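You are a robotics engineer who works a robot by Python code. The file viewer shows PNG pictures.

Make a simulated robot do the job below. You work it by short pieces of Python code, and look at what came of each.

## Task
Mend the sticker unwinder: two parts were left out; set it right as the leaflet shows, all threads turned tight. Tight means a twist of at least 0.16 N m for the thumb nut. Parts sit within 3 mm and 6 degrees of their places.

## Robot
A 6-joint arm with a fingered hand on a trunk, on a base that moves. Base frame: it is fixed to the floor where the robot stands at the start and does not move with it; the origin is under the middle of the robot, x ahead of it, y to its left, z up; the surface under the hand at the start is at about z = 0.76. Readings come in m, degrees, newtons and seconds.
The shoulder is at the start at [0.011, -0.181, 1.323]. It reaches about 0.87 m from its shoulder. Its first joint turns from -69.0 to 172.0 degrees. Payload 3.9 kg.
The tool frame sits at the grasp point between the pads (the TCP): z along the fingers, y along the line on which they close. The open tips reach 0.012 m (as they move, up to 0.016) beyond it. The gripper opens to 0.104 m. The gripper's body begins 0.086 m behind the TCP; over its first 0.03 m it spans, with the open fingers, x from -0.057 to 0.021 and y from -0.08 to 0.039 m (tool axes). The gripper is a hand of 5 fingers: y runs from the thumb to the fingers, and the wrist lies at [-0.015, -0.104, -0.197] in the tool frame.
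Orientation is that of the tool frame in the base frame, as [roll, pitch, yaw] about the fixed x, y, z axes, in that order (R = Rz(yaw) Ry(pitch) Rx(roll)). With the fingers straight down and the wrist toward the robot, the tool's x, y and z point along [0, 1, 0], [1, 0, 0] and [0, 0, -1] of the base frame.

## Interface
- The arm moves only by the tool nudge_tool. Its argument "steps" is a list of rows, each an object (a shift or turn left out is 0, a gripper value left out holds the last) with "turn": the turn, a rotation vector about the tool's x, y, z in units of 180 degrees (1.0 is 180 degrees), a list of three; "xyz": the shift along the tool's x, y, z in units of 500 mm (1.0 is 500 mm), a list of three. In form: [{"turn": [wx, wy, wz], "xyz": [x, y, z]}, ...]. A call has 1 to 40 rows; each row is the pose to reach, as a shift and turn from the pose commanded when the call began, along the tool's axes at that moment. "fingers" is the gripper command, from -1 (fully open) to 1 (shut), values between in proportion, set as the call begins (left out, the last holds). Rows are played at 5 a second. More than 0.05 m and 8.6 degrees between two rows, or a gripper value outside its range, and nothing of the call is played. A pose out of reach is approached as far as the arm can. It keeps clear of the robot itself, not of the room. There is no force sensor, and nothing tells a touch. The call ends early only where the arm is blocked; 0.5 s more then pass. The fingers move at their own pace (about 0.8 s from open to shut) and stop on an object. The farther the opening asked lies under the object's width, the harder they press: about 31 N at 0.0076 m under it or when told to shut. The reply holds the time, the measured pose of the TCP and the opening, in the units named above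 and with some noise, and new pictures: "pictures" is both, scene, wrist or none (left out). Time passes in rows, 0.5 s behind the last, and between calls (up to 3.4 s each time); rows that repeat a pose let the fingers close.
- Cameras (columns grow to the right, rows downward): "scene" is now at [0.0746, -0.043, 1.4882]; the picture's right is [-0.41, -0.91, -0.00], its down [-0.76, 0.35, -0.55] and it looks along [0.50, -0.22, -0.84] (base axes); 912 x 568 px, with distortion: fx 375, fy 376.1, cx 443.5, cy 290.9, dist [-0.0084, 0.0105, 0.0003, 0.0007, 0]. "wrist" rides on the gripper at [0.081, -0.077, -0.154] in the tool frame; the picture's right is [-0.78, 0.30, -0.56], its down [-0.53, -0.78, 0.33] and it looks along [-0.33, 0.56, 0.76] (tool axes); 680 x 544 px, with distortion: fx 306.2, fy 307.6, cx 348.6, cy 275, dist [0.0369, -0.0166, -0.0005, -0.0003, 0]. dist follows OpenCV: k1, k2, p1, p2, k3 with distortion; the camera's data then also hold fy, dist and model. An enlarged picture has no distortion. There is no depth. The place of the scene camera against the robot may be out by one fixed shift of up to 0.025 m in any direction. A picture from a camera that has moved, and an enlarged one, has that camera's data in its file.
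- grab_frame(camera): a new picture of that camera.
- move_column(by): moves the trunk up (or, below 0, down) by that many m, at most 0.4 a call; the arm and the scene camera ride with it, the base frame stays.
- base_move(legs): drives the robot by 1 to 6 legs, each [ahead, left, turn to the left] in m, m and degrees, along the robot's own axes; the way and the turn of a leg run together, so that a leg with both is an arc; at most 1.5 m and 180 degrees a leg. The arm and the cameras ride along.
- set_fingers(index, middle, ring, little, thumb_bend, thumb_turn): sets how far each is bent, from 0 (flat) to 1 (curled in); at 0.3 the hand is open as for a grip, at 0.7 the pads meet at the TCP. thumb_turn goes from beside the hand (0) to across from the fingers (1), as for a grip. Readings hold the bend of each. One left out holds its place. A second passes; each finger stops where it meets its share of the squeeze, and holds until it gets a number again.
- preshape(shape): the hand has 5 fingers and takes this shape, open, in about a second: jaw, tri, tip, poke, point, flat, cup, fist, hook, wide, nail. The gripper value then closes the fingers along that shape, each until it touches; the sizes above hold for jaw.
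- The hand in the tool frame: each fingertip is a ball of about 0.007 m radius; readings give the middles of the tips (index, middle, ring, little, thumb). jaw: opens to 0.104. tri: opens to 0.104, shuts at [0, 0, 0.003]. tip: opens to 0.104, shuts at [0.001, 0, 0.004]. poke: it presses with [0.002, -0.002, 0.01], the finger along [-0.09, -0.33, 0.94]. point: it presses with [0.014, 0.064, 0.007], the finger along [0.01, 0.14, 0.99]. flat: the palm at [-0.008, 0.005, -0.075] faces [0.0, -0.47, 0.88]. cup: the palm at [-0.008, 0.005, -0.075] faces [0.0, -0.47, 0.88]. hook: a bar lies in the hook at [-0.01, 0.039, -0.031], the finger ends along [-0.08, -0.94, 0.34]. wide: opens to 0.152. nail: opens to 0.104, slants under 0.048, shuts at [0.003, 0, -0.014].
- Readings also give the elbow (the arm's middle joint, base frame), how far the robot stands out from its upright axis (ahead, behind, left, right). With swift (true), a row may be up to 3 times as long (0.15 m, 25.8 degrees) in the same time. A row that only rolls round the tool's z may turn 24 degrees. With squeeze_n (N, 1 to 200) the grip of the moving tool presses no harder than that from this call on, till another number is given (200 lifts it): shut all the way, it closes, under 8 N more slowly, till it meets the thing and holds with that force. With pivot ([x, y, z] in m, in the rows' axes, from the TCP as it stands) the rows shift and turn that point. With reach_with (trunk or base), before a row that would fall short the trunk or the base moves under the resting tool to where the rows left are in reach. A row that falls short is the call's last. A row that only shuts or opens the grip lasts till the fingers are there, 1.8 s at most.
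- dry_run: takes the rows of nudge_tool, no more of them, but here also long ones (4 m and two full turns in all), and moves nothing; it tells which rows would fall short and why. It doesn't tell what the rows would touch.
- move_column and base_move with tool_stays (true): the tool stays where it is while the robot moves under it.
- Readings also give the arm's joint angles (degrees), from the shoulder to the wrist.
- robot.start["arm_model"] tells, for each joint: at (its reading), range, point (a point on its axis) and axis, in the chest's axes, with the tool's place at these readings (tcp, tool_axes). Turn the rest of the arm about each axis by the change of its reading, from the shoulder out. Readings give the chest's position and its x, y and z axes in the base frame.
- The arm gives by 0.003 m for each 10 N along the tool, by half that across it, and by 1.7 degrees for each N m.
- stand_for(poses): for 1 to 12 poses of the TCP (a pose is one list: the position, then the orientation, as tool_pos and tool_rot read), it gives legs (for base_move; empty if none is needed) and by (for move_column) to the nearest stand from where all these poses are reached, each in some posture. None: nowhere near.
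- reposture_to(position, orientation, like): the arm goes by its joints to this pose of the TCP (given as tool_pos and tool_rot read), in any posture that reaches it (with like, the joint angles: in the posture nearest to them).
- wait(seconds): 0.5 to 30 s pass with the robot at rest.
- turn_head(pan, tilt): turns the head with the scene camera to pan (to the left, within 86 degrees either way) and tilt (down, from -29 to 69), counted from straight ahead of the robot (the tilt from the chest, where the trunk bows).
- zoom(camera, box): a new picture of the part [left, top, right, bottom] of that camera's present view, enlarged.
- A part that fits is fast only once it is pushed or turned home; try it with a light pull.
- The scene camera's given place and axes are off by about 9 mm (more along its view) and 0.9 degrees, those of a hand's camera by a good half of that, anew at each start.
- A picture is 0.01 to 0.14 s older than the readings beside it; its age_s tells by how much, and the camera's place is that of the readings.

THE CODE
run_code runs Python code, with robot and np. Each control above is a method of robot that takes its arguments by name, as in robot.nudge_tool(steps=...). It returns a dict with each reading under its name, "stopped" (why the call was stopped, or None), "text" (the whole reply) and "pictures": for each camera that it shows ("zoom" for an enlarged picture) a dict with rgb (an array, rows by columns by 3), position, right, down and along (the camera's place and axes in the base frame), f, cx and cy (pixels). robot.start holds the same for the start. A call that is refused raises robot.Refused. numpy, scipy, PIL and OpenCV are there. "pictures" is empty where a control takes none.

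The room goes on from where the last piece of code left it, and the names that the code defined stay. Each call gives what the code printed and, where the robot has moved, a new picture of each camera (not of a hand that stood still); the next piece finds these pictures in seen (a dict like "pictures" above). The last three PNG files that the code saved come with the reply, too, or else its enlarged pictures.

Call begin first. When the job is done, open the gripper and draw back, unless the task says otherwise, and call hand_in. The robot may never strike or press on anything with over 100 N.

Request:
begin()

```text
The code runs in /workdir/runs/start0.
t: 0.0
tool_pos: [0.4349, -0.4184, 0.9383]
tool_rot: [-180.0, -0.1, 90.0]
opening: 0.1035
shape: jaw
bend: [0.3, 0.3, 0.3, 0.3, 0.3, 0.97]
fingertips: [[0.0063, 0.0584, 0.0035], [-0.0116, 0.0589, 0.0037], [-0.0282, 0.0594, -0.0003], [-0.043, 0.0568, -0.0195], [-0.0004, -0.0586, 0.0013]]
joint angles: [-6.1, 49.4, 0.0, 111.3, 38.5, -62.2, 18.2]
elbow: [0.0177, -0.434, 1.1053]
trunk travel left (down, up): [-0.425, 0.032]
robot x, y, heading: [0.0014, 0.0043, 0.1]
stands out: [0.51, 0.284, 0.284, 0.513]
chest position: [-0.0305, -0.0033, 1.3215]
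chest axes: [[1.0, 0.0, -0.0035], [0.0, 1.0, 0.0037], [0.0035, -0.0037, 1.0]]
head pan, tilt: [-24.3, 56.7]
at 0 s; pictures: scene, wrist
```

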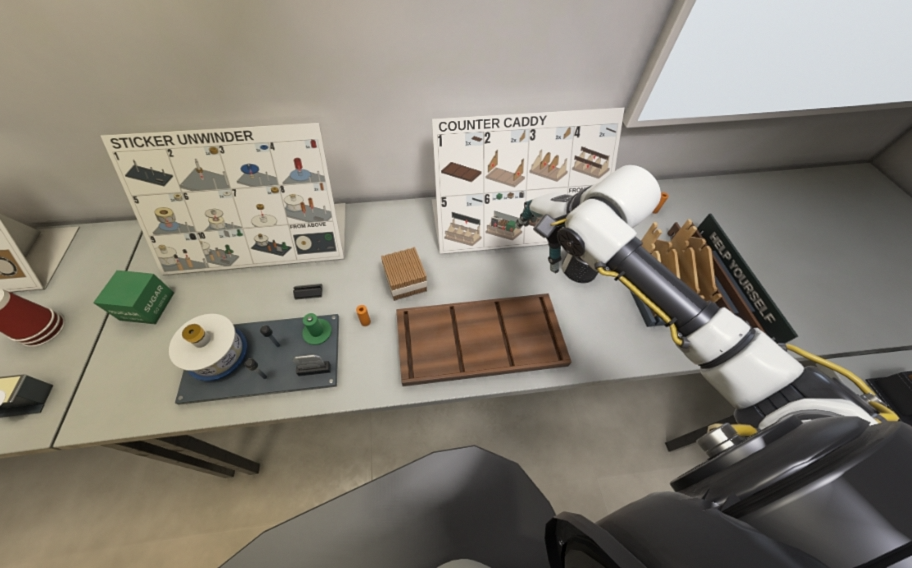

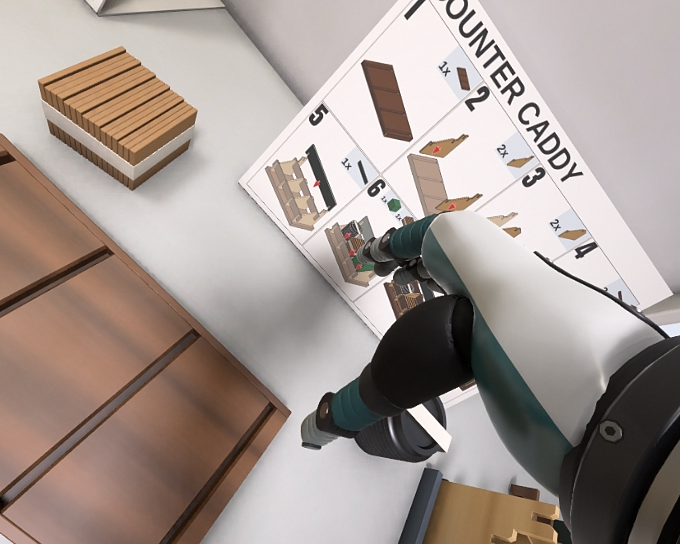

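```python
from PIL import Image
import cv2, json, time
def save(p,name):
    Image.fromarray(p['rgb']).save(name)
def zm(cam,box,name):
    r=robot.zoom(camera=cam,box=box); p=r['pictures']['zoom']; save(p,name); return p
z=zm('scene',[95,115,355,285],'a.png'); print(z['rgb'].shape)
z=zm('scene',[160,270,400,420],'b.png')
print(robot.start['arm_model'])
print(robot.start['text'])
```

```text
(572, 912, 3)
{'at': [-6.11, 49.4, 0.0, 111.33, 38.53, -62.2, 18.18], 'range': [[-66.0, 170.0], [-23.0, 147.0], [0.0, 0.0], [2.0, 144.0], [-164.0, 164.0], [-115.0, 115.0], [-172.0, 172.0]], 'point': [[0.0399, -0.1068, 0.0015], [0.0399, -0.1764, 0.0017], [0.033, -0.2521, -0.0622], [0.0467, -0.4285, -0.2147], [0.1479, -0.4229, -0.2206], [0.3592, -0.4245, -0.1808], [0.3925, -0.4248, -0.2246]], 'axis': [[0.0, -1.0, 0.0037], [-0.9943, 0.0004, 0.1064], [0.0, 0.0, 0.0], [0.0808, -0.6479, 0.7574], [0.9514, 0.2766, 0.1352], [0.2483, -0.9489, 0.1946], [0.6048, -0.0051, -0.7964]], 'slides': [False, False, False, False, False, False, False], 'tcp': [0.4644, -0.4107, -0.3777], 'tool_axes': [[0.0002, 1.0, -0.0062], [1.0, -0.0002, 0.0037], [0.0037, -0.0062, -1.0]]}
t: 0.0
tool_pos: [0.4349, -0.4184, 0.9383]
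tool_rot: [-180.0, -0.1, 90.0]
opening: 0.1035
shape: jaw
bend: [0.3, 0.3, 0.3, 0.3, 0.3, 0.97]
fingertips: [[0.0063, 0.0584, 0.0035], [-0.0116, 0.0589, 0.0037], [-0.0282, 0.0594, -0.0003], [-0.043, 0.0568, -0.0195], [-0.0004, -0.0586, 0.0013]]
joint angles: [-6.1, 49.4, 0.0, 111.3, 38.5, -62.2, 18.2]
elbow: [0.0177, -0.434, 1.1053]
trunk travel left (down, up): [-0.425, 0.032]
robot x, y, heading: [0.0014, 0.0043, 0.1]
stands out: [0.51, 0.284, 0.284, 0.513]
chest position: [-0.0305, -0.0033, 1.3215]
chest axes: [[1.0, 0.0, -0.0035], [0.0, 1.0, 0.0037], [0.0035, -0.0037, 1.0]]
head pan, tilt: [-24.3, 56.7]
at 0 s; pictures: a.png, b.png
```

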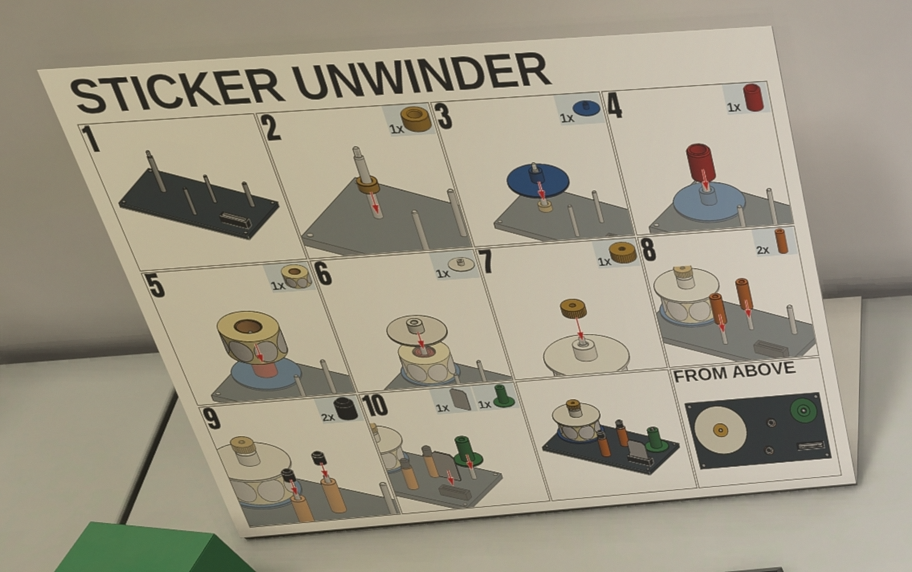

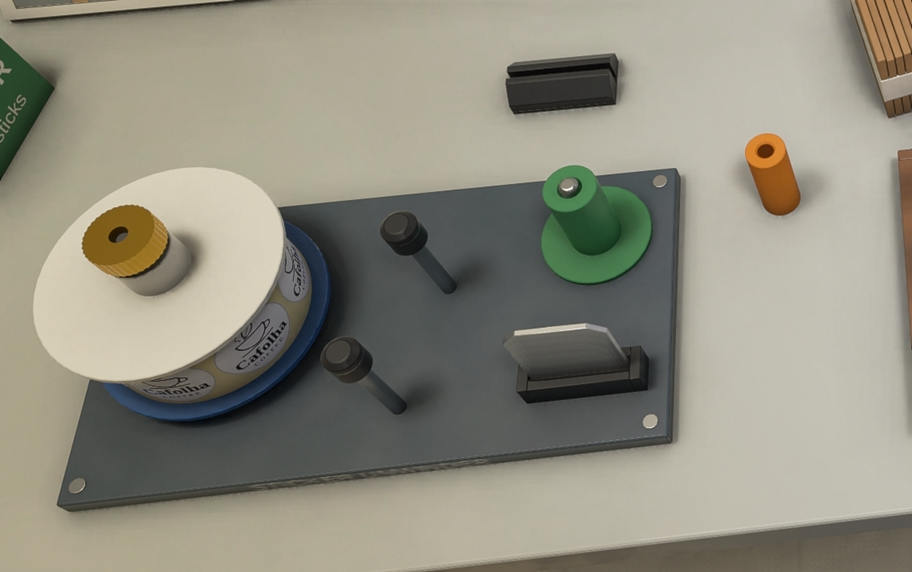

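```python
z=zm('scene',[105,140,235,225],'a.png')
z=zm('scene',[210,130,340,215],'b.png')
z=zm('scene',[130,195,260,280],'c.png')
```

```text
at 0 s; pictures: a.png, b.png, c.png
```

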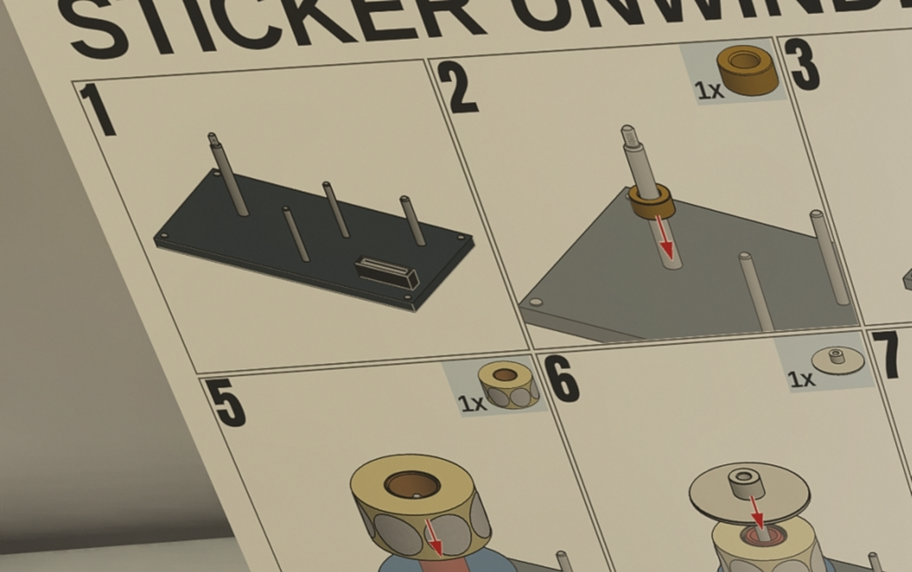

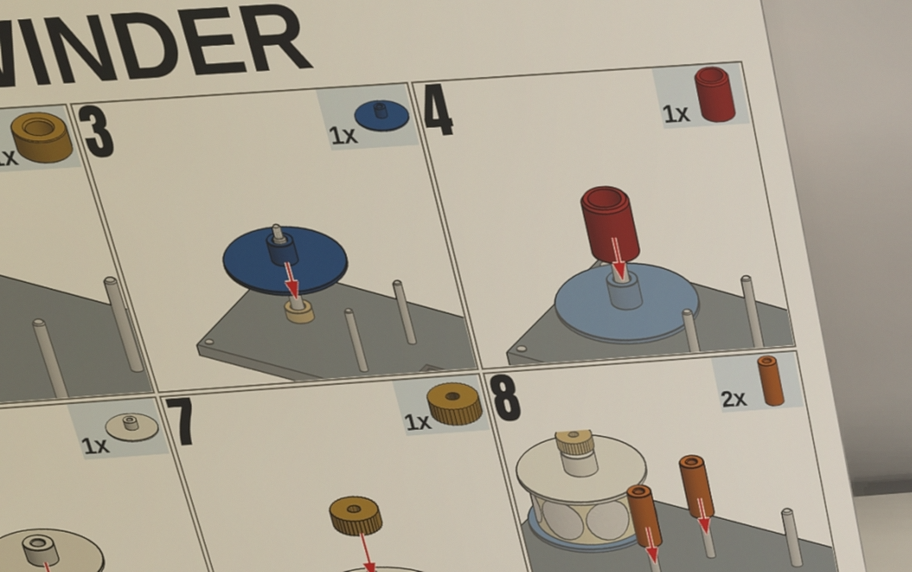

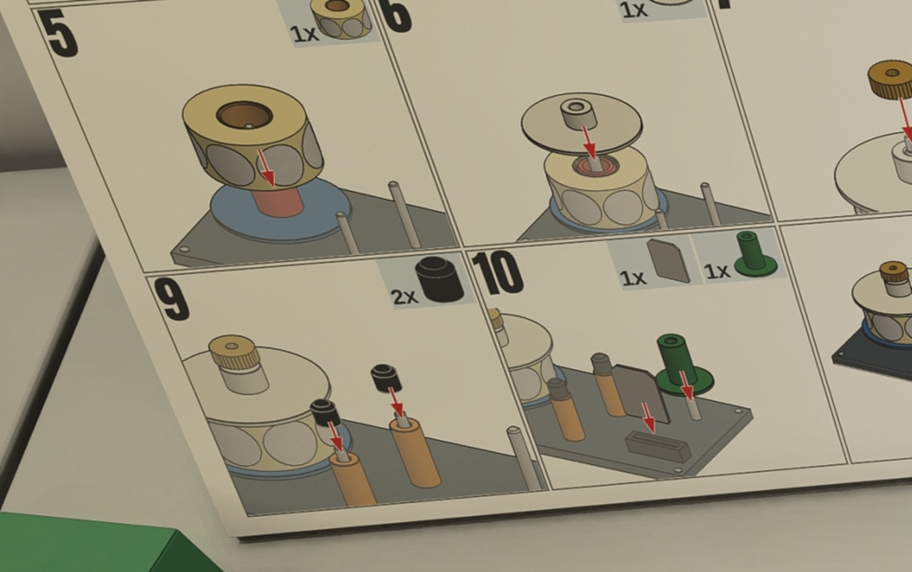

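```python
z=zm('scene',[225,185,355,270],'a.png')
z=zm('scene',[600,150,800,290],'b.png')
z=zm('scene',[0,200,200,440],'c.png')
```

```text
at 0 s; pictures: a.png, b.png, c.png
```

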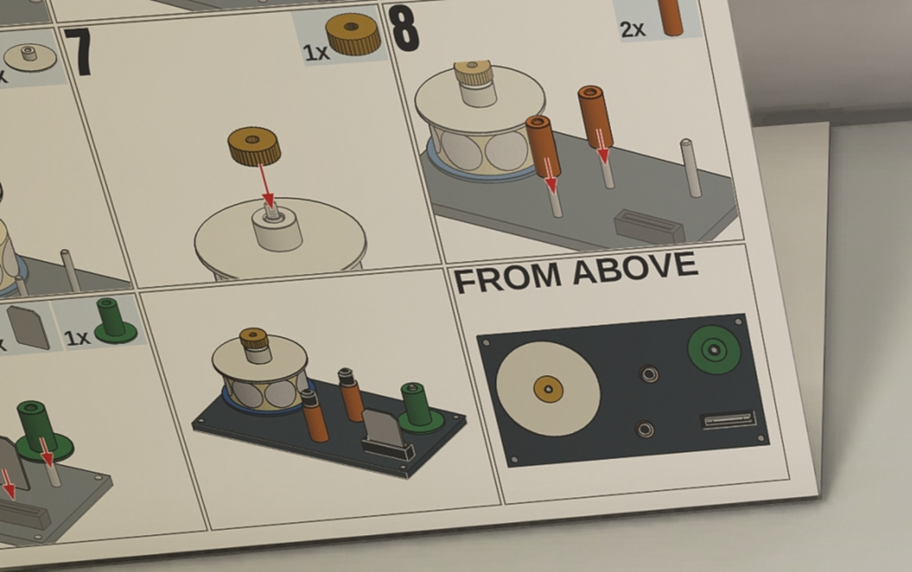

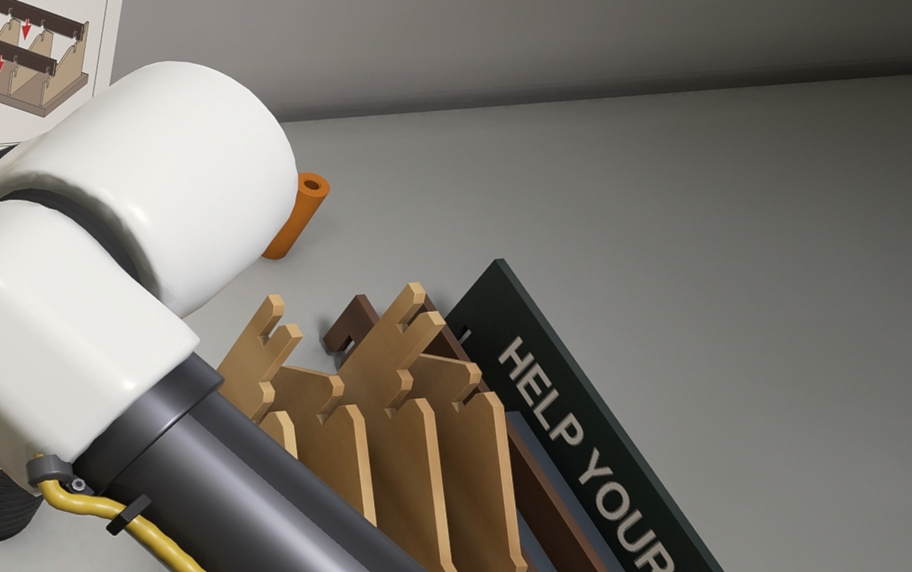

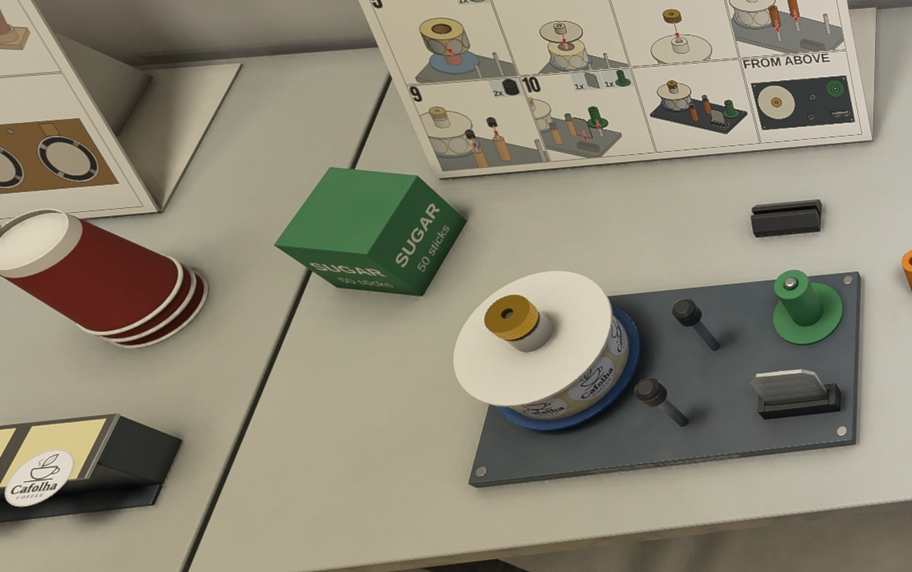

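```python
from scipy.spatial.transform import Rotation as Rot
np.set_printoptions(precision=4,suppress=True)
def ray(p,u,v):
    f=p['f']; fy=p.get('fy',f)
    if p.get('dist') is not None and np.any(p.get('dist')):
        K=np.array([[f,0,p['cx']],[0,fy,p['cy']],[0,0,1.]])
        x,y=cv2.undistortPoints(np.array([[[u,v]]],float),K,np.array(p['dist'],float))[0,0]
    else: x,y=(u-p['cx'])/f,(v-p['cy'])/fy
    d=x*np.array(p['right'])+y*np.array(p['down'])+np.array(p['along'])
    return np.array(p['position'],float),d/np.linalg.norm(d)
def onz(p,u,v,z):
    o,d=ray(p,u,v); return o+d*(z-o[2])/d[2]
def proj(p,X):
    X=np.atleast_2d(np.array(X,float))-np.array(p['position'])
    c=np.stack([X@np.array(p['right']),X@np.array(p['down']),X@np.array(p['along'])],1)
    f=p['f']; fy=p.get('fy',f)
    K=np.array([[f,0,p['cx']],[0,fy,p['cy']],[0,0,1.]])
    D=np.array(p['dist'],float) if p.get('dist') is not None else np.zeros(5)
    return cv2.projectPoints(c,np.zeros(3),np.zeros(3),K,D)[0].reshape(-1,2).squeeze()
def tri(obs):
    A=np.zeros((3,3));b=np.zeros(3)
    rs=[ray(*o) for o in obs]
    for o,d in rs:
        M=np.eye(3)-np.outer(d,d);A+=M;b+=M@o
    X=np.linalg.solve(A,b)
    return X,[np.linalg.norm(np.cross(X-o,d)) for o,d in rs]
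S0=robot.start['pictures']['scene']
print({k:v for k,v in S0.items() if k!='rgb'})
print({k:v for k,v in z.items() if k!='rgb'})
print([k for k in robot.start])
for n,uv,zz in [('edgeL',(60,447),.76),('edgeR',(700,372),.76),('backL',(100,222),.76),('backR',(850,165),.76),('roller1',(365,323),.76),('roller2',(657,211),.76),('post1',(277,345),.77),('post2',(265,377),.77),('green',(317,332),.77),('plateFL',(176,402),.77),('plateFR',(337,385),.77),('plateBR',(339,314),.77),('holder',(308,294),.76),('leafL',(163,275),.76),('leafR',(343,259),.76),('leaf2L',(440,253),.76),('sticks',(408,290),.76),('trayFL',(402,385),.76),('trayBL',(398,312),.77),('trayFR',(571,365),.76),('trayBR',(549,297),.77),('sugar',(157,323),.76)]:
    print(n,onz(S0,*uv,zz))
```

```text
{'position': array([ 0.0746, -0.043 ,  1.4882]), 'right': array([-0.4112, -0.9116, -0.0019]), 'down': array([-0.7634,  0.3455, -0.5457]), 'along': array([ 0.4981, -0.2229, -0.838 ]), 'f': 375.0, 'cx': 443.5, 'cy': 290.9, 'fy': 376.1, 'dist': array([-0.0084,  0.0105,  0.0003,  0.0007,  0.    ]), 'model': 'radial', 'age_s': 0.086}
{'position': array([ 0.0746, -0.043 ,  1.4882]), 'right': array([-0.4112, -0.9116, -0.0019]), 'down': array([-0.7634,  0.3455, -0.5457]), 'along': array([ 0.4981, -0.2229, -0.838 ]), 'f': 893.8, 'cx': 1110.3, 'cy': 216.7, 'age_s': 0.086}
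['stopped', 'text', 't', 'tool_pos', 'tool_rot', 'opening', 'shape', 'bend', 'fingertips', 'joint angles', 'elbow', 'trunk travel left (down, up)', 'robot x, y, heading', 'stands out', 'chest position', 'chest axes', 'head pan, tilt', 'pictures', 'arm_model']
edgeL [0.4876 0.5395 0.76  ]
edgeR [ 0.1144 -0.6304  0.76  ]
backL [1.0792 0.501  0.76  ]
backR [ 0.4174 -1.5003  0.76  ]
roller1 [ 0.5021 -0.045   0.76  ]
roller2 [ 0.504  -0.8646  0.76  ]
post1 [0.5225 0.1394 0.77  ]
post2 [0.4622 0.1744 0.77  ]
green [0.5178 0.0554 0.77  ]
plateFL [0.4821 0.3393 0.77  ]
plateFR [0.3871 0.0476 0.77  ]
plateBR [0.5412 0.0004 0.77  ]
holder [0.6288 0.0521 0.76  ]
leafL [0.8258 0.3566 0.76  ]
leafR [ 0.6943 -0.05    0.76  ]
leaf2L [ 0.613  -0.2748  0.76  ]
sticks [ 0.5437 -0.1626  0.76  ]
trayFL [ 0.3381 -0.0695  0.76  ]
trayBL [ 0.4924 -0.1198  0.77  ]
trayFR [ 0.2346 -0.4007  0.76  ]
trayBR [ 0.3882 -0.4445  0.77  ]
sugar [0.6914 0.3734 0.76  ]
at 0 s; pictures: none, as the robot has not moved
```

```python
r=robot.turn_head(pan=35,tilt=45); P1=r['pictures']['scene']; save(P1,'a.png')
r=robot.turn_head(pan=-70,tilt=45); P2=r['pictures']['scene']; save(P2,'b.png')
r=robot.turn_head(pan=10,tilt=60); P3=r['pictures']['scene']
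print(r['text'])
```

```text
t: 5.8
tool_pos: [0.4345, -0.4184, 0.9384]
tool_rot: [-180.0, -0.1, 90.0]
opening: 0.1035
shape: jaw
bend: [0.3, 0.3, 0.3, 0.3, 0.3, 0.97]
fingertips: [[0.0063, 0.0584, 0.0035], [-0.0116, 0.0589, 0.0037], [-0.0282, 0.0594, -0.0003], [-0.043, 0.0568, -0.0195], [-0.0004, -0.0586, 0.0013]]
joint angles: [-6.2, 49.6, 0.0, 111.4, 38.6, -62.1, 18.3]
elbow: [0.0177, -0.434, 1.1053]
trunk travel left (down, up): [-0.425, 0.032]
robot x, y, heading: [0.0014, 0.0043, 0.1]
stands out: [0.51, 0.284, 0.284, 0.513]
chest position: [-0.0305, -0.0033, 1.3215]
chest axes: [[1.0, 0.0, -0.0035], [0.0, 1.0, 0.0037], [0.0035, -0.0037, 1.0]]
head pan, tilt: [10.0, 60.1]
at 6 s; pictures: scene, wrist, a.png, b.png
```

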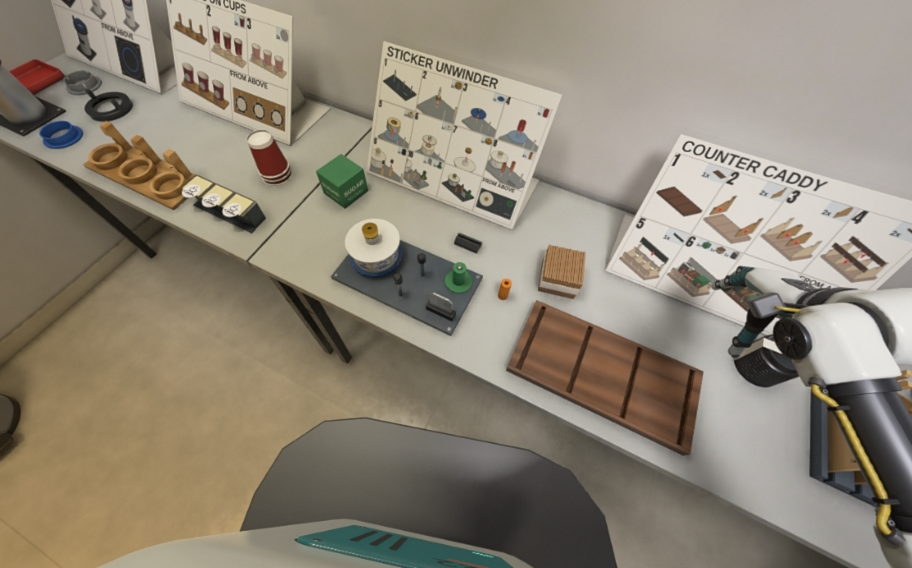

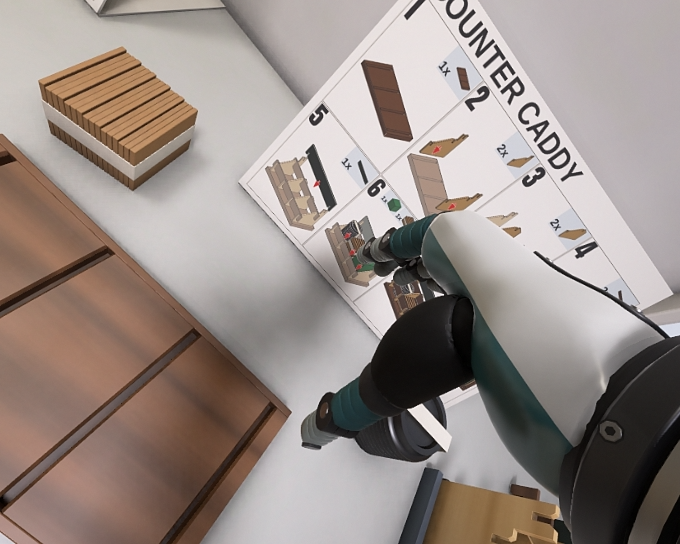

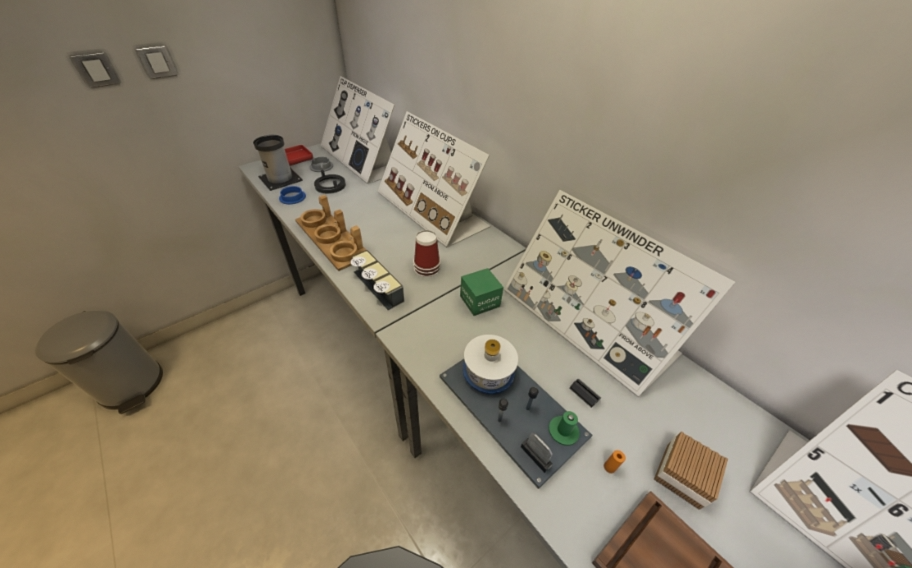

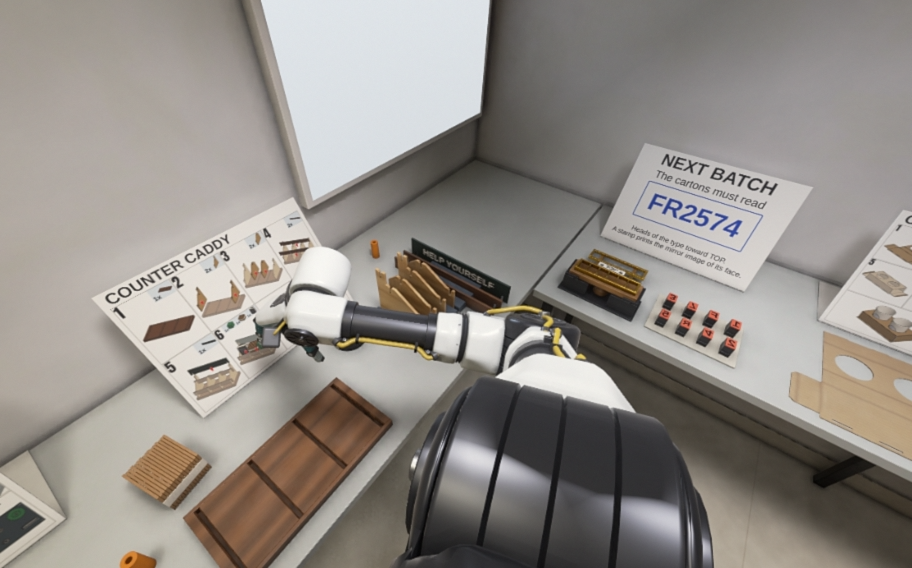

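```python
for n,p,uv,zz in [('rt1',P2,(535,290),.76),('rt2',P2,(912,470),.76),('ft',P2,(300,568),.76),('ft2',P2,(470,372),.76),('roller2',P2,(376,256),.76),('corner',P2,(476,158),.76),('sign',P2,(412,238),.82),('sign2',P2,(510,286),.82),('leg',P1,(417,456),0),('leg2',P1,(403,439),0),('leg',P3,(347,361),0),('leg2',P3,(330,352),0),('bin',P1,(150,385),0),('rleg',P2,(820,485),0),('baseF',P3,(370,418),.3),('baseF2',P3,(525,450),.3),('leaf2top',P2,(93,298),.97),('leaf2top2',P2,(294,198),.97),('boardBL',P2,(308,208),.9)]:
    print(n,onz(p,*uv,zz))
AM=robot.start['arm_model']
def Rm(rpy): return Rot.from_euler('xyz',rpy,degrees=True).as_matrix()
def rpy(R): return Rot.from_matrix(R).as_euler('xyz',degrees=True)
def fk_chest(q):
    R=np.eye(3);t=np.zeros(3);pts=[]
    for i in range(7):
        a=np.array(AM['axis'][i]);p0=np.array(AM['point'][i])
        pts.append(R@p0+t)
        if np.linalg.norm(a)<.5: continue
        Ri=Rot.from_rotvec(a/np.linalg.norm(a)*np.radians(q[i]-AM['at'][i])).as_matrix()
        t=t+R@(p0-Ri@p0);R=R@Ri
    return R@np.array(AM['tcp'])+t,R@np.array(AM['tool_axes']).T,np.array(pts)
def fk(q,st):
    p,R,pts=fk_chest(q);C=np.array(st['chest axes']).T;c=np.array(st['chest position'])
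    return C@p+c,C@R,pts@C.T+c
st=r
print(fk(r['joint angles'],r), r['tool_pos'])
```

```text
rt1 [ 0.0391 -0.8992  0.76  ]
rt2 [-0.7133 -0.6635  0.76  ]
ft [ 0.2842 -0.1325  0.76  ]
ft2 [ 0.1328 -0.5799  0.76  ]
roller2 [ 0.529  -0.8787  0.76  ]
corner [ 0.4247 -1.6193  0.76  ]
sign [ 0.4257 -0.9292  0.82  ]
sign2 [ 0.1026 -0.828   0.82  ]
leg [0.4983 0.4867 0.    ]
leg2 [0.5194 0.5756 0.    ]
leg [0.5147 0.4971 0.    ]
leg2 [0.54   0.5789 0.    ]
bin [0.0499 1.6869 0.    ]
rleg [-1.1316 -1.0417  0.    ]
baseF [0.2641 0.2753 0.3   ]
baseF2 [ 0.2552 -0.196   0.3   ]
leaf2top [ 0.8569 -0.3541  0.97  ]
leaf2top2 [ 0.707  -0.8033  0.97  ]
boardBL [ 0.7234 -0.8617  0.9   ]
(array([ 0.4325, -0.4129,  0.9412]), array([[ 0.    ,  1.    ,  0.0007],
       [ 1.    , -0.0001, -0.003 ],
       [-0.003 ,  0.0007, -1.    ]]), array([[ 0.0094, -0.1101,  1.3225],
       [ 0.0094, -0.1797,  1.3224],
       [ 0.0022, -0.2554,  1.2585],
       [ 0.0152, -0.4318,  1.1059],
       [ 0.1164, -0.426 ,  1.0996],
       [ 0.3279, -0.4274,  1.1384],
       [ 0.361 , -0.4275,  1.0945]])) [0.4345, -0.4184, 0.9384]
at 6 s; pictures: none, as the robot has not moved
```

```python
U=np.array([0.304,0.953,0]);U/=np.linalg.norm(U);N=np.array([U[1],-U[0],0]);Z=np.array([0,0,1.])
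def T(n,u,z): return n*N+u*U+z*Z
def iT(p): return np.array([p@N,p@U,p[2]])
G={'st':r,'p':np.array(r['tool_pos']),'R':Rm(r['tool_rot'])}
def upd(r,sync=False):
    G['st']=r
    if sync or r.get('stopped'):
        G['p']=np.array(r['tool_pos']);G['R']=Rm(r['tool_rot'])
    if r.get('stopped'): print('STOPPED',r['stopped'])
    return r
def show(r=None):
    r=r or G['st']
    print('t',r['t'],'pos',r['tool_pos'],'rot',r['tool_rot'],'open',r['opening'],'err mm',np.round((np.array(r['tool_pos'])-G['p'])*1e3,1),'q',r['joint angles'])
def mkrows(poses,step=0.03,astep=7):
    p0,R0=G['p'],G['R'];rows=[];pp,Rp=p0,R0
    for p,R in poses:
        p=np.array(p,float);rv=Rot.from_matrix(Rp.T@R).as_rotvec()
        n=max(1,int(np.ceil(np.linalg.norm(p-pp)/step-1e-6)),int(np.ceil(np.degrees(np.linalg.norm(rv))/astep-1e-6)))
        for i in range(1,n+1):
            pi=pp+(p-pp)*i/n;Ri=Rp@Rot.from_rotvec(rv*i/n).as_matrix()
            rows.append((pi,Ri))
        pp,Rp=p,R
    return rows
def rel(rows):
    p0,R0=G['p'],G['R']
    return [{'xyz':(R0.T@(p-p0)/0.5).tolist(),'turn':(Rot.from_matrix(R0.T@R).as_rotvec()/np.pi).tolist()} for p,R in rows]
def path(poses,step=0.03,astep=7,pictures='none',**kw):
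    rows=mkrows(poses,step,astep)
    while rows:
        ch,rows=rows[:40],rows[40:]
        a=dict(kw)
        if pictures!='none' and not rows: a['pictures']=pictures
        else: a['pictures']='none'
        r=robot.nudge_tool(steps=rel(ch),**a)
        G['p'],G['R']=ch[-1]
        upd(r)
        if r.get('stopped'): break
    return r
def go(p=None,R=None,**kw):
    return path([(G['p'] if p is None else p,G['R'] if R is None else R)],**kw)
def by(d,**kw): return go(G['p']+np.array(d,float),**kw)
def dry(poses):
    return robot.dry_run(steps=rel([(np.array(p,float),R) for p,R in poses]))['text']
def down(yaw): return Rm([180,0,yaw])
r=go([0.40,-0.36,1.0],down(90));show()
for s in ['tri','tip','nail']:
    r=robot.preshape(shape=s);print(s,r['opening'],r['bend'],r['fingertips'])
    for f in [0.3,0.7]:
        r=path([(G['p'],G['R'])]*3,fingers=f);print('  ',f,r['opening'],r['bend'],r['fingertips'])
    save(robot.grab_frame(camera='wrist')['pictures']['wrist'],s+'.png')
```

```text
t 7.7 pos [0.3992, -0.3583, 1.0018] rot [-180.0, -0.2, 90.0] open 0.1035 err mm [-0.8  1.7  1.8] q [-13.8, 60.4, 0.0, 129.7, 36.5, -66.4, 37.3]
tri 0.1017 [0.31, 0.3, 0.92, 0.93, 0.3, 0.97] [[0.0094, 0.0574, 0.0029], [-0.0088, 0.0593, 0.0044], [-0.0245, -0.0077, -0.0493], [-0.0368, -0.0104, -0.0574], [-0.0004, -0.0586, 0.0013]]
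   0.3 0.0362 [0.56, 0.56, 0.95, 0.96, 0.56, 1.0] [[0.0084, 0.0252, 0.0044], [-0.0078, 0.025, 0.0031], [-0.0251, -0.008, -0.0549], [-0.0356, -0.0081, -0.0614], [0.0001, -0.0262, 0.0025]]
   0.7 0.0139 [0.64, 0.64, 0.95, 0.96, 0.65, 1.0] [[0.0093, 0.0153, 0.0035], [-0.0092, 0.0152, 0.0037], [-0.0251, -0.008, -0.0549], [-0.0351, -0.0078, -0.0618], [0.0001, -0.0141, 0.0024]]
tip 0.0919 [0.31, 0.92, 0.95, 0.96, 0.34, 0.98] [[0.0012, 0.0583, 0.0018], [-0.0091, -0.0046, -0.0449], [-0.0251, -0.008, -0.0549], [-0.0351, -0.0078, -0.0618], [0.0001, -0.0583, 0.0024]]
   0.3 0.0332 [0.55, 0.93, 0.95, 0.96, 0.57, 1.0] [[0.0006, 0.026, 0.0038], [-0.0093, -0.0054, -0.0468], [-0.0251, -0.008, -0.0549], [-0.0373, -0.0081, -0.0619], [-0.0002, -0.0274, 0.0042]]
   0.7 0.0164 [0.64, 0.93, 0.95, 0.96, 0.64, 1.0] [[0.0001, 0.0148, 0.004], [-0.0093, -0.0054, -0.0468], [-0.0251, -0.008, -0.0549], [-0.0373, -0.0081, -0.0619], [0.0003, -0.0164, 0.0027]]
nail 0.0924 [0.31, 0.93, 0.95, 0.96, 0.34, 0.98] [[0.0003, 0.0576, 0.0023], [-0.0093, -0.0054, -0.0468], [-0.0251, -0.008, -0.0549], [-0.0373, -0.0081, -0.0619], [0.0002, -0.0579, 0.002]]
   0.3 0.036 [0.67, 0.93, 0.95, 0.96, 0.47, 1.0] [[0.0022, 0.0247, -0.0136], [-0.0093, -0.0054, -0.0468], [-0.0249, -0.0076, -0.0558], [-0.0367, -0.0078, -0.062], [0.0005, -0.0259, -0.0156]]
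   0.7 0.0145 [0.73, 0.93, 0.95, 0.96, 0.5, 1.0] [[0.0031, 0.0144, -0.0126], [-0.0093, -0.0054, -0.0468], [-0.0249, -0.0076, -0.0558], [-0.0358, -0.0078, -0.0613], [0.0027, -0.0144, -0.0144]]
at 21 s; pictures: scene, wrist, tri.png, tip.png, nail.png
```

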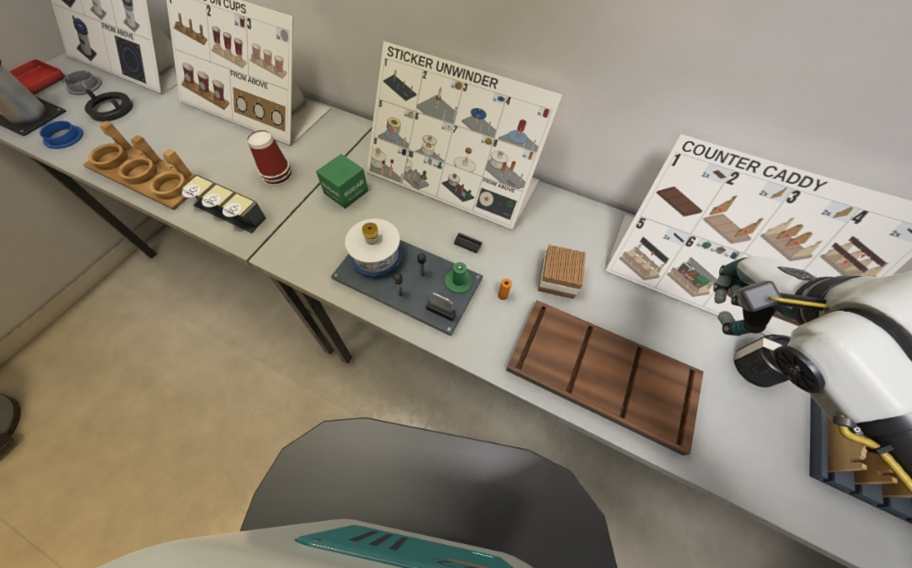

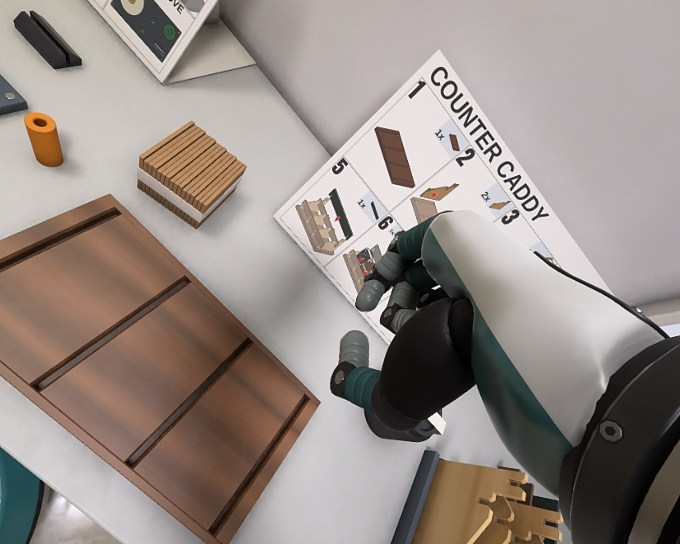

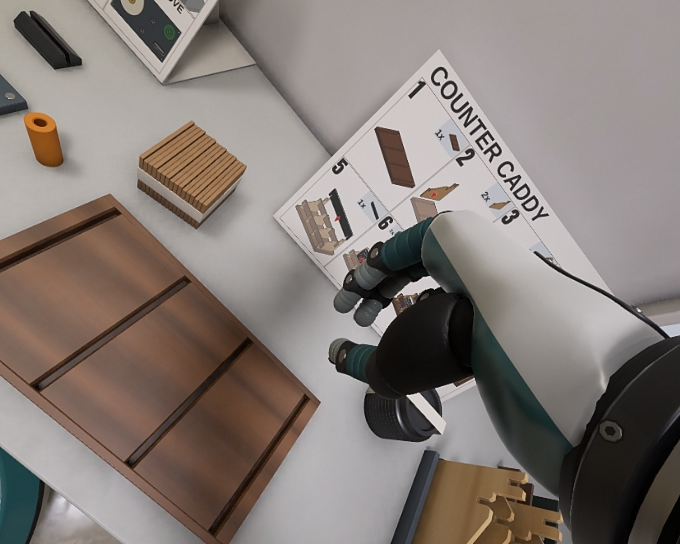

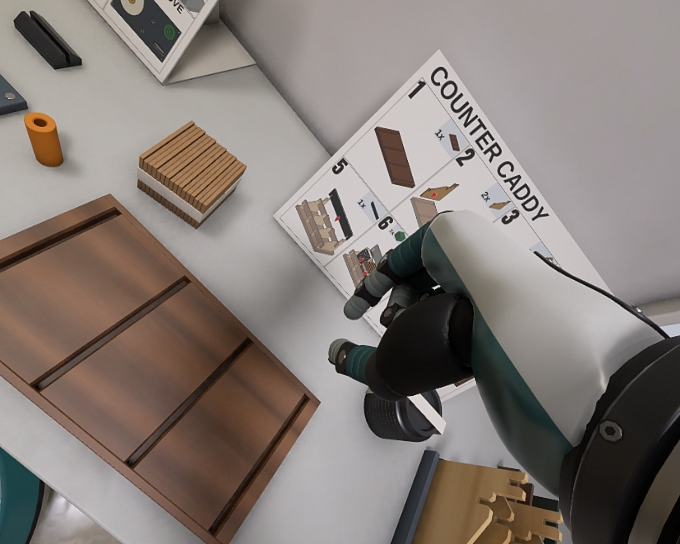

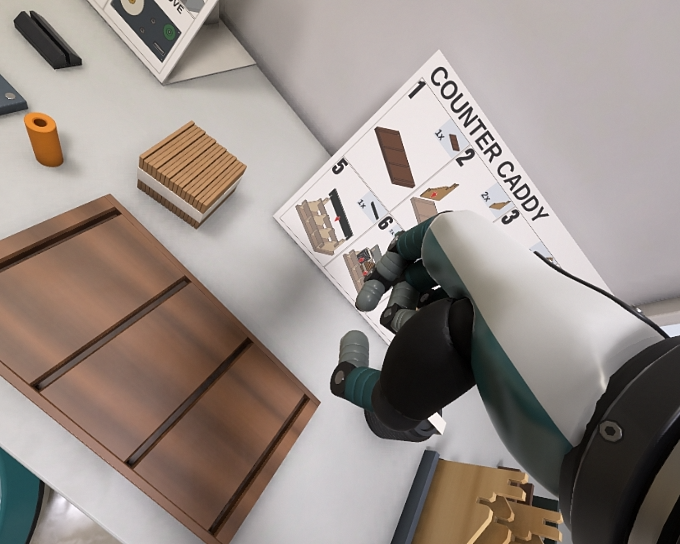

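```python
from scipy.optimize import least_squares
r=upd(robot.preshape(shape='tri'))
LIM=np.array(AM['range']);IDX=[0,1,3,4,5,6]
def ik(p,R,st,q0=None):
    q0=np.array(G['st']['joint angles'] if q0 is None else q0,float)
    def f(x):
        q=q0.copy();q[IDX]=x;pp,RR,_=fk(q,st)
        return np.r_[(pp-p)*10,Rot.from_matrix(RR.T@R).as_rotvec()]
    s=least_squares(f,np.clip(q0[IDX],LIM[IDX,0]+.1,LIM[IDX,1]-.1),bounds=(LIM[IDX,0],LIM[IDX,1]))
    q=q0.copy();q[IDX]=s.x
    return q,np.linalg.norm(s.fun)
def fake(n,u,head=-17.7,dz=0):
    Rz=Rm([0,0,head]);return {'chest axes':Rz.T.tolist(),'chest position':(T(n,u,0)+Rz@np.array([-0.032,-0.006,1.3215+dz])).tolist()}
for u0 in [0.25,0.4,0.55]:
  for dz in [0,-0.1]:
    s=fake(-0.04,u0,dz=dz)
    for yaw in [45,90,135,180]:
        q,e=ik(T(0.42,0.30,0.83),down(yaw-17.7),s)
        print(u0,dz,yaw,np.round(q),round(e,3),np.round(iT(fk(q,s)[2][3]),2))
```

```text
0.25 0 45 [ 26. -23.   0.  63. -11. -84.  50.] 0.811 [0.13 0.2  1.06]
0.25 0 90 [ 11. -23.   0.  84.   6. -67.  -8.] 0.543 [0.06 0.2  1.03]
0.25 0 135 [ 14. -23.   0.  83.  14. -74. -47.] 0.214 [0.07 0.2  1.03]
0.25 0 180 [ 25. -23.   0.  70.  16. -90. -80.] 0.0 [0.12 0.19 1.06]
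0.25 -0.1 45 [  30.  -23.    0.   76.   -5. -104.   50.] 0.928 [0.15 0.2  0.98]
0.25 -0.1 90 [ 16. -23.   0.  96.  11. -88.  -3.] 0.665 [0.08 0.2  0.94]
0.25 -0.1 135 [ 18. -23.   0.  96.  19. -92. -40.] 0.332 [0.09 0.2  0.94]
0.25 -0.1 180 [  28.  -23.    0.   83.   22. -107.  -72.] 0.098 [0.14 0.2  0.97]
0.4 0 45 [ 10. -23.   0.  82. -40. -73.  49.] 0.237 [0.05 0.35 1.03]
0.4 0 90 [  3. -23.   0.  94. -21. -60.  -2.] 0.0 [0.01 0.34 1.02]
0.4 0 135 [  9.  -9.   0.  95.  17. -78. -45.] 0.0 [0.05 0.27 1.01]
0.4 0 180 [ 23.  -4.   0.  79.  34. -99. -82.] 0.0 [0.12 0.24 1.03]
0.4 -0.1 45 [ 18. -23.   0.  96. -32. -94.  39.] 0.37 [0.09 0.35 0.94]
0.4 -0.1 90 [  9. -23.   0. 109. -15. -82.  -7.] 0.116 [0.05 0.35 0.93]
0.4 -0.1 135 [ 14. -12.   0. 109.  14. -95. -40.] 0.0 [0.07 0.29 0.92]
0.4 -0.1 180 [  26.   -4.    0.   94.   37. -113.  -71.] 0.0 [0.14 0.24 0.94]
0.55 0 45 [  6.  -8.   0.  89. -35. -70.  49.] 0.0 [0.03 0.41 1.  ]
0.55 0 90 [  3.   4.   0.  99.   3. -65.   1.] 0.0 [0.01 0.35 0.99]
0.55 0 135 [  9.  16.   0.  94.  42. -76. -44.] 0.0 [0.05 0.27 1.01]
0.55 0 180 [  25.   16.    0.   73.   52. -100.  -89.] 0.0 [0.13 0.28 1.05]
0.55 -0.1 45 [ 11. -10.   0. 103. -35. -85.  38.] 0.0 [0.06 0.43 0.91]
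0.55 -0.1 90 [  7.   5.   0. 113.   4. -83.   2.] 0.0 [0.04 0.34 0.9 ]
0.55 -0.1 135 [ 12.  21.   0. 108.  45. -88. -33.] 0.0 [0.06 0.25 0.93]
0.55 -0.1 180 [  26.   20.    0.   89.   60. -110.  -74.] 0.0 [0.13 0.25 0.96]
at 22 s; pictures: scene, wrist
```

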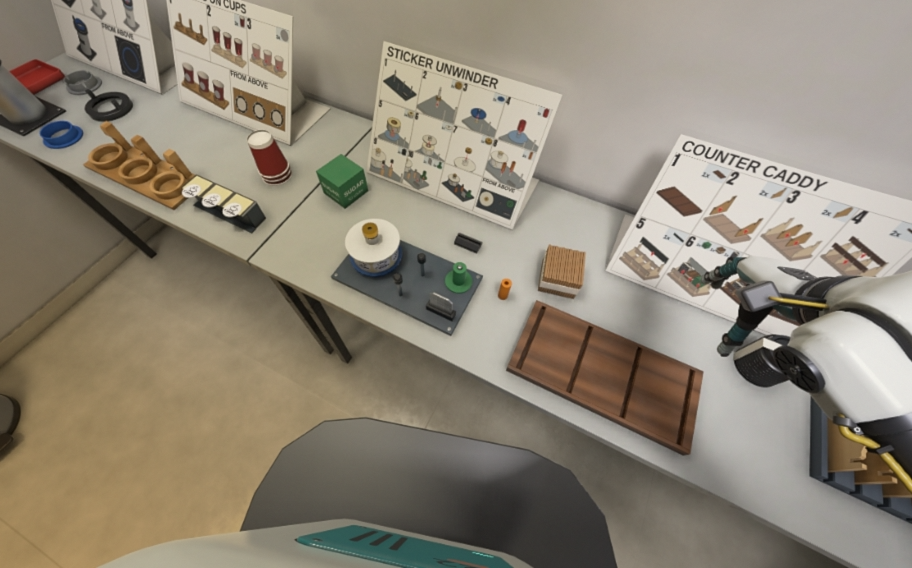

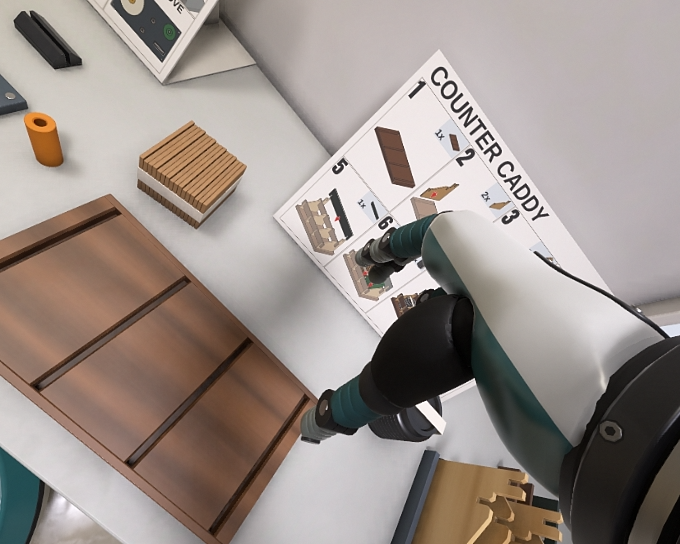

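```python
r=upd(robot.base_move(legs=[[-0.04,0,0],[0,0,-17.8],[0,0.66,0]]),True);print(r['text'])
r=upd(robot.turn_head(pan=-35,tilt=55))
```

```text
t: 27.2
tool_pos: [0.4281, 0.1504, 1.0009]
tool_rot: [-180.0, -0.2, 71.8]
opening: 0.0977
shape: tri
bend: [0.32, 0.3, 0.95, 0.96, 0.34, 0.97]
fingertips: [[0.0078, 0.0558, 0.0038], [-0.0089, 0.0587, 0.0048], [-0.0249, -0.0076, -0.0558], [-0.0358, -0.0078, -0.0613], [-0.0006, -0.0604, 0.0016]]
joint angles: [-13.9, 60.8, 0.0, 129.3, 36.9, -65.9, 37.3]
elbow: [0.0128, 0.1683, 1.1579]
trunk travel left (down, up): [-0.425, 0.032]
robot x, y, heading: [0.1593, 0.6149, -18.2]
stands out: [0.477, 0.319, 0.284, 0.551]
chest position: [0.1307, 0.6228, 1.3221]
chest axes: [[0.9502, -0.3116, -0.0034], [0.3116, 0.9502, 0.0004], [0.003, -0.0015, 1.0]]
head pan, tilt: [10.0, 60.1]
at 29 s; pictures: scene, wrist
```

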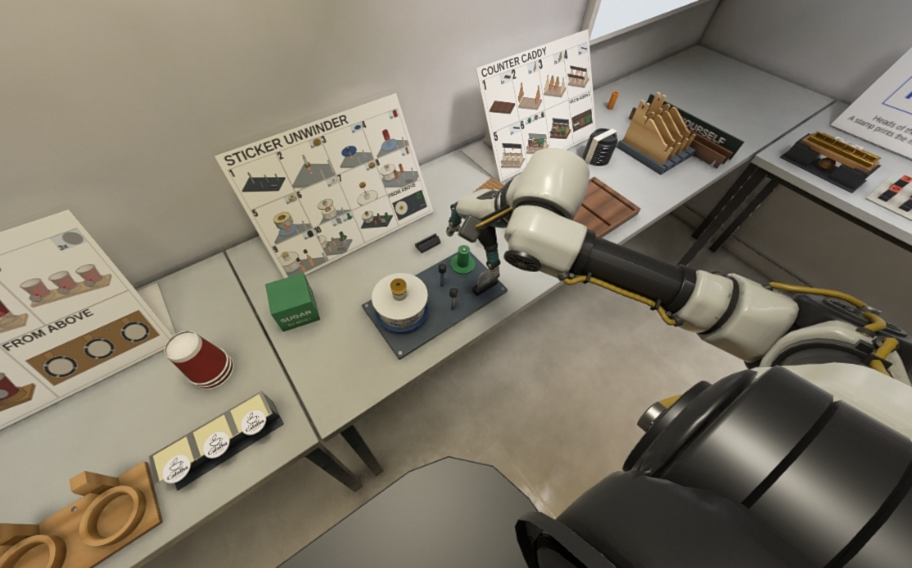

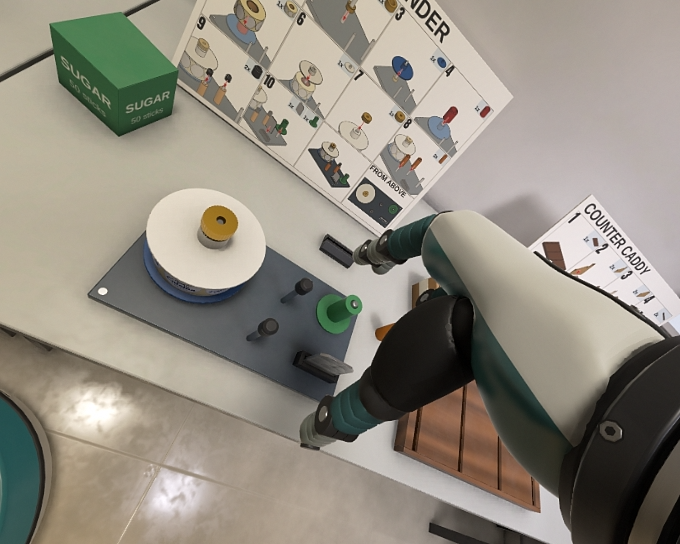

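```python
H=-17.7
def hold(n=2,**kw): return path([(G['p'],G['R'])]*n,**kw)
def grab(cam='wrist'):
    r=robot.grab_frame(camera=cam);p=r['pictures'][cam];p['tp']=np.array(r['tool_pos']);p['tR']=Rm(r['tool_rot']);p['r']={k:v for k,v in r.items() if k!='pictures'};return p
def zoom(cam,c,w):
    W,Hh=(680,544) if cam=='wrist' else (912,568)
    h=w*Hh/W
    l=min(max(c[0]-w/2,0),W-w);t=min(max(c[1]-h/2,0),Hh-h)
    r=robot.zoom(camera=cam,box=[int(round(l)),int(round(t)),int(round(l+w)),int(round(t+h))]);p=r['pictures']['zoom'];p['tp']=np.array(r['tool_pos']);p['tR']=Rm(r['tool_rot']);return p
def camT(p):
    Rc=np.stack([p['right'],p['down'],p['along']],1)
    return p['tR'].T@(p['position']-p['tp']),p['tR'].T@Rc
for i in range(4):
    p=grab();print(p['tp'],p['r']['tool_rot'],p['position'],camT(p)[0],rpy(camT(p)[1]))
p=zoom('wrist',(280,300),200);print(p['rgb'].shape,{k:v for k,v in p.items() if k!='rgb'});save(p,'a.png')
p=zoom('wrist',(205,240),140);save(p,'b.png')
views=[(T(0.42,0.24,0.94),down(90+H)),(T(0.42,0.30,0.94),down(135+H)),(T(0.46,0.28,0.94),down(180+H)),(T(0.36,0.30,0.96),down(45+H))]
print(dry(views))
```

```text
Traceback (most recent call last):
  File "code10", line 14, in <module>
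    p=grab();print(p['tp'],p['r']['tool_rot'],p['position'],camT(p)[0],rpy(camT(p)[1]))
  File "code10", line 4, in grab
    r=robot.grab_frame(camera=cam);p=r['pictures'][cam];p['tp']=np.array(r['tool_pos']);p['tR']=Rm(r['tool_rot']);p['r']={k:v for k,v in r.items() if k!='pictures'};return p
                                                                         ~^^^^^^^^^^^^
KeyError: 'tool_pos'
at 31 s; pictures: none, as the robot has not moved
```

```python
r=robot.grab_frame(camera='wrist');print(r.keys(),r['text'],{k:v for k,v in r['pictures']['wrist'].items() if k!='rgb'})
for i in range(4):
    r=hold(1,pictures='wrist');p=r['pictures']['wrist'];p['tp']=np.array(r['tool_pos']);p['tR']=Rm(r['tool_rot'])
    print(p['tp'],r['tool_rot'],p['position'],camT(p)[0],rpy(camT(p)[1]))
    p=robot.grab_frame(camera='wrist')['pictures']['wrist'];print('   ',p['position'],p['along'])
```

```text
dict_keys(['stopped', 'text', 'taken', 'pictures']) taken {'position': array([0.38  , 0.2505, 1.1565]), 'right': array([ 0.0389, -0.8303,  0.556 ]), 'down': array([-0.904 , -0.2663, -0.3346]), 'along': array([ 0.4258, -0.4896, -0.7609]), 'f': 306.2, 'cx': 348.6, 'cy': 275.0, 'fy': 307.6, 'dist': array([ 0.0369, -0.0166, -0.0005, -0.0003,  0.    ]), 'model': 'radial', 'age_s': 0.083}
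[0.4269 0.1499 1.0009] [-180.0, -0.2, 71.8] [0.3794 0.2515 1.155 ] [ 0.0822 -0.0769 -0.1538] [ 23.6888  34.0165 159.1295]
    [0.3793 0.2515 1.155 ] [ 0.4262 -0.4906 -0.76  ]
[0.4268 0.15   1.0009] [-180.0, -0.2, 71.8] [0.3793 0.2515 1.155 ] [ 0.0821 -0.0768 -0.1538] [ 23.6874  34.0138 159.1179]
    [0.3793 0.2515 1.155 ] [ 0.426  -0.4904 -0.7603]
[0.4268 0.15   1.0009] [-180.0, -0.2, 71.8] [0.3793 0.2515 1.155 ] [ 0.0821 -0.0768 -0.1538] [ 23.6713  34.0133 159.1102]
    [0.3793 0.2515 1.155 ] [ 0.4259 -0.4904 -0.7604]
[0.4268 0.15   1.0009] [-180.0, -0.2, 71.8] [0.3793 0.2515 1.155 ] [ 0.0821 -0.0768 -0.1538] [ 23.6726  34.0169 159.1121]
    [0.3793 0.2515 1.155 ] [ 0.4259 -0.4904 -0.7603]
at 35 s; pictures: scene, wrist
```

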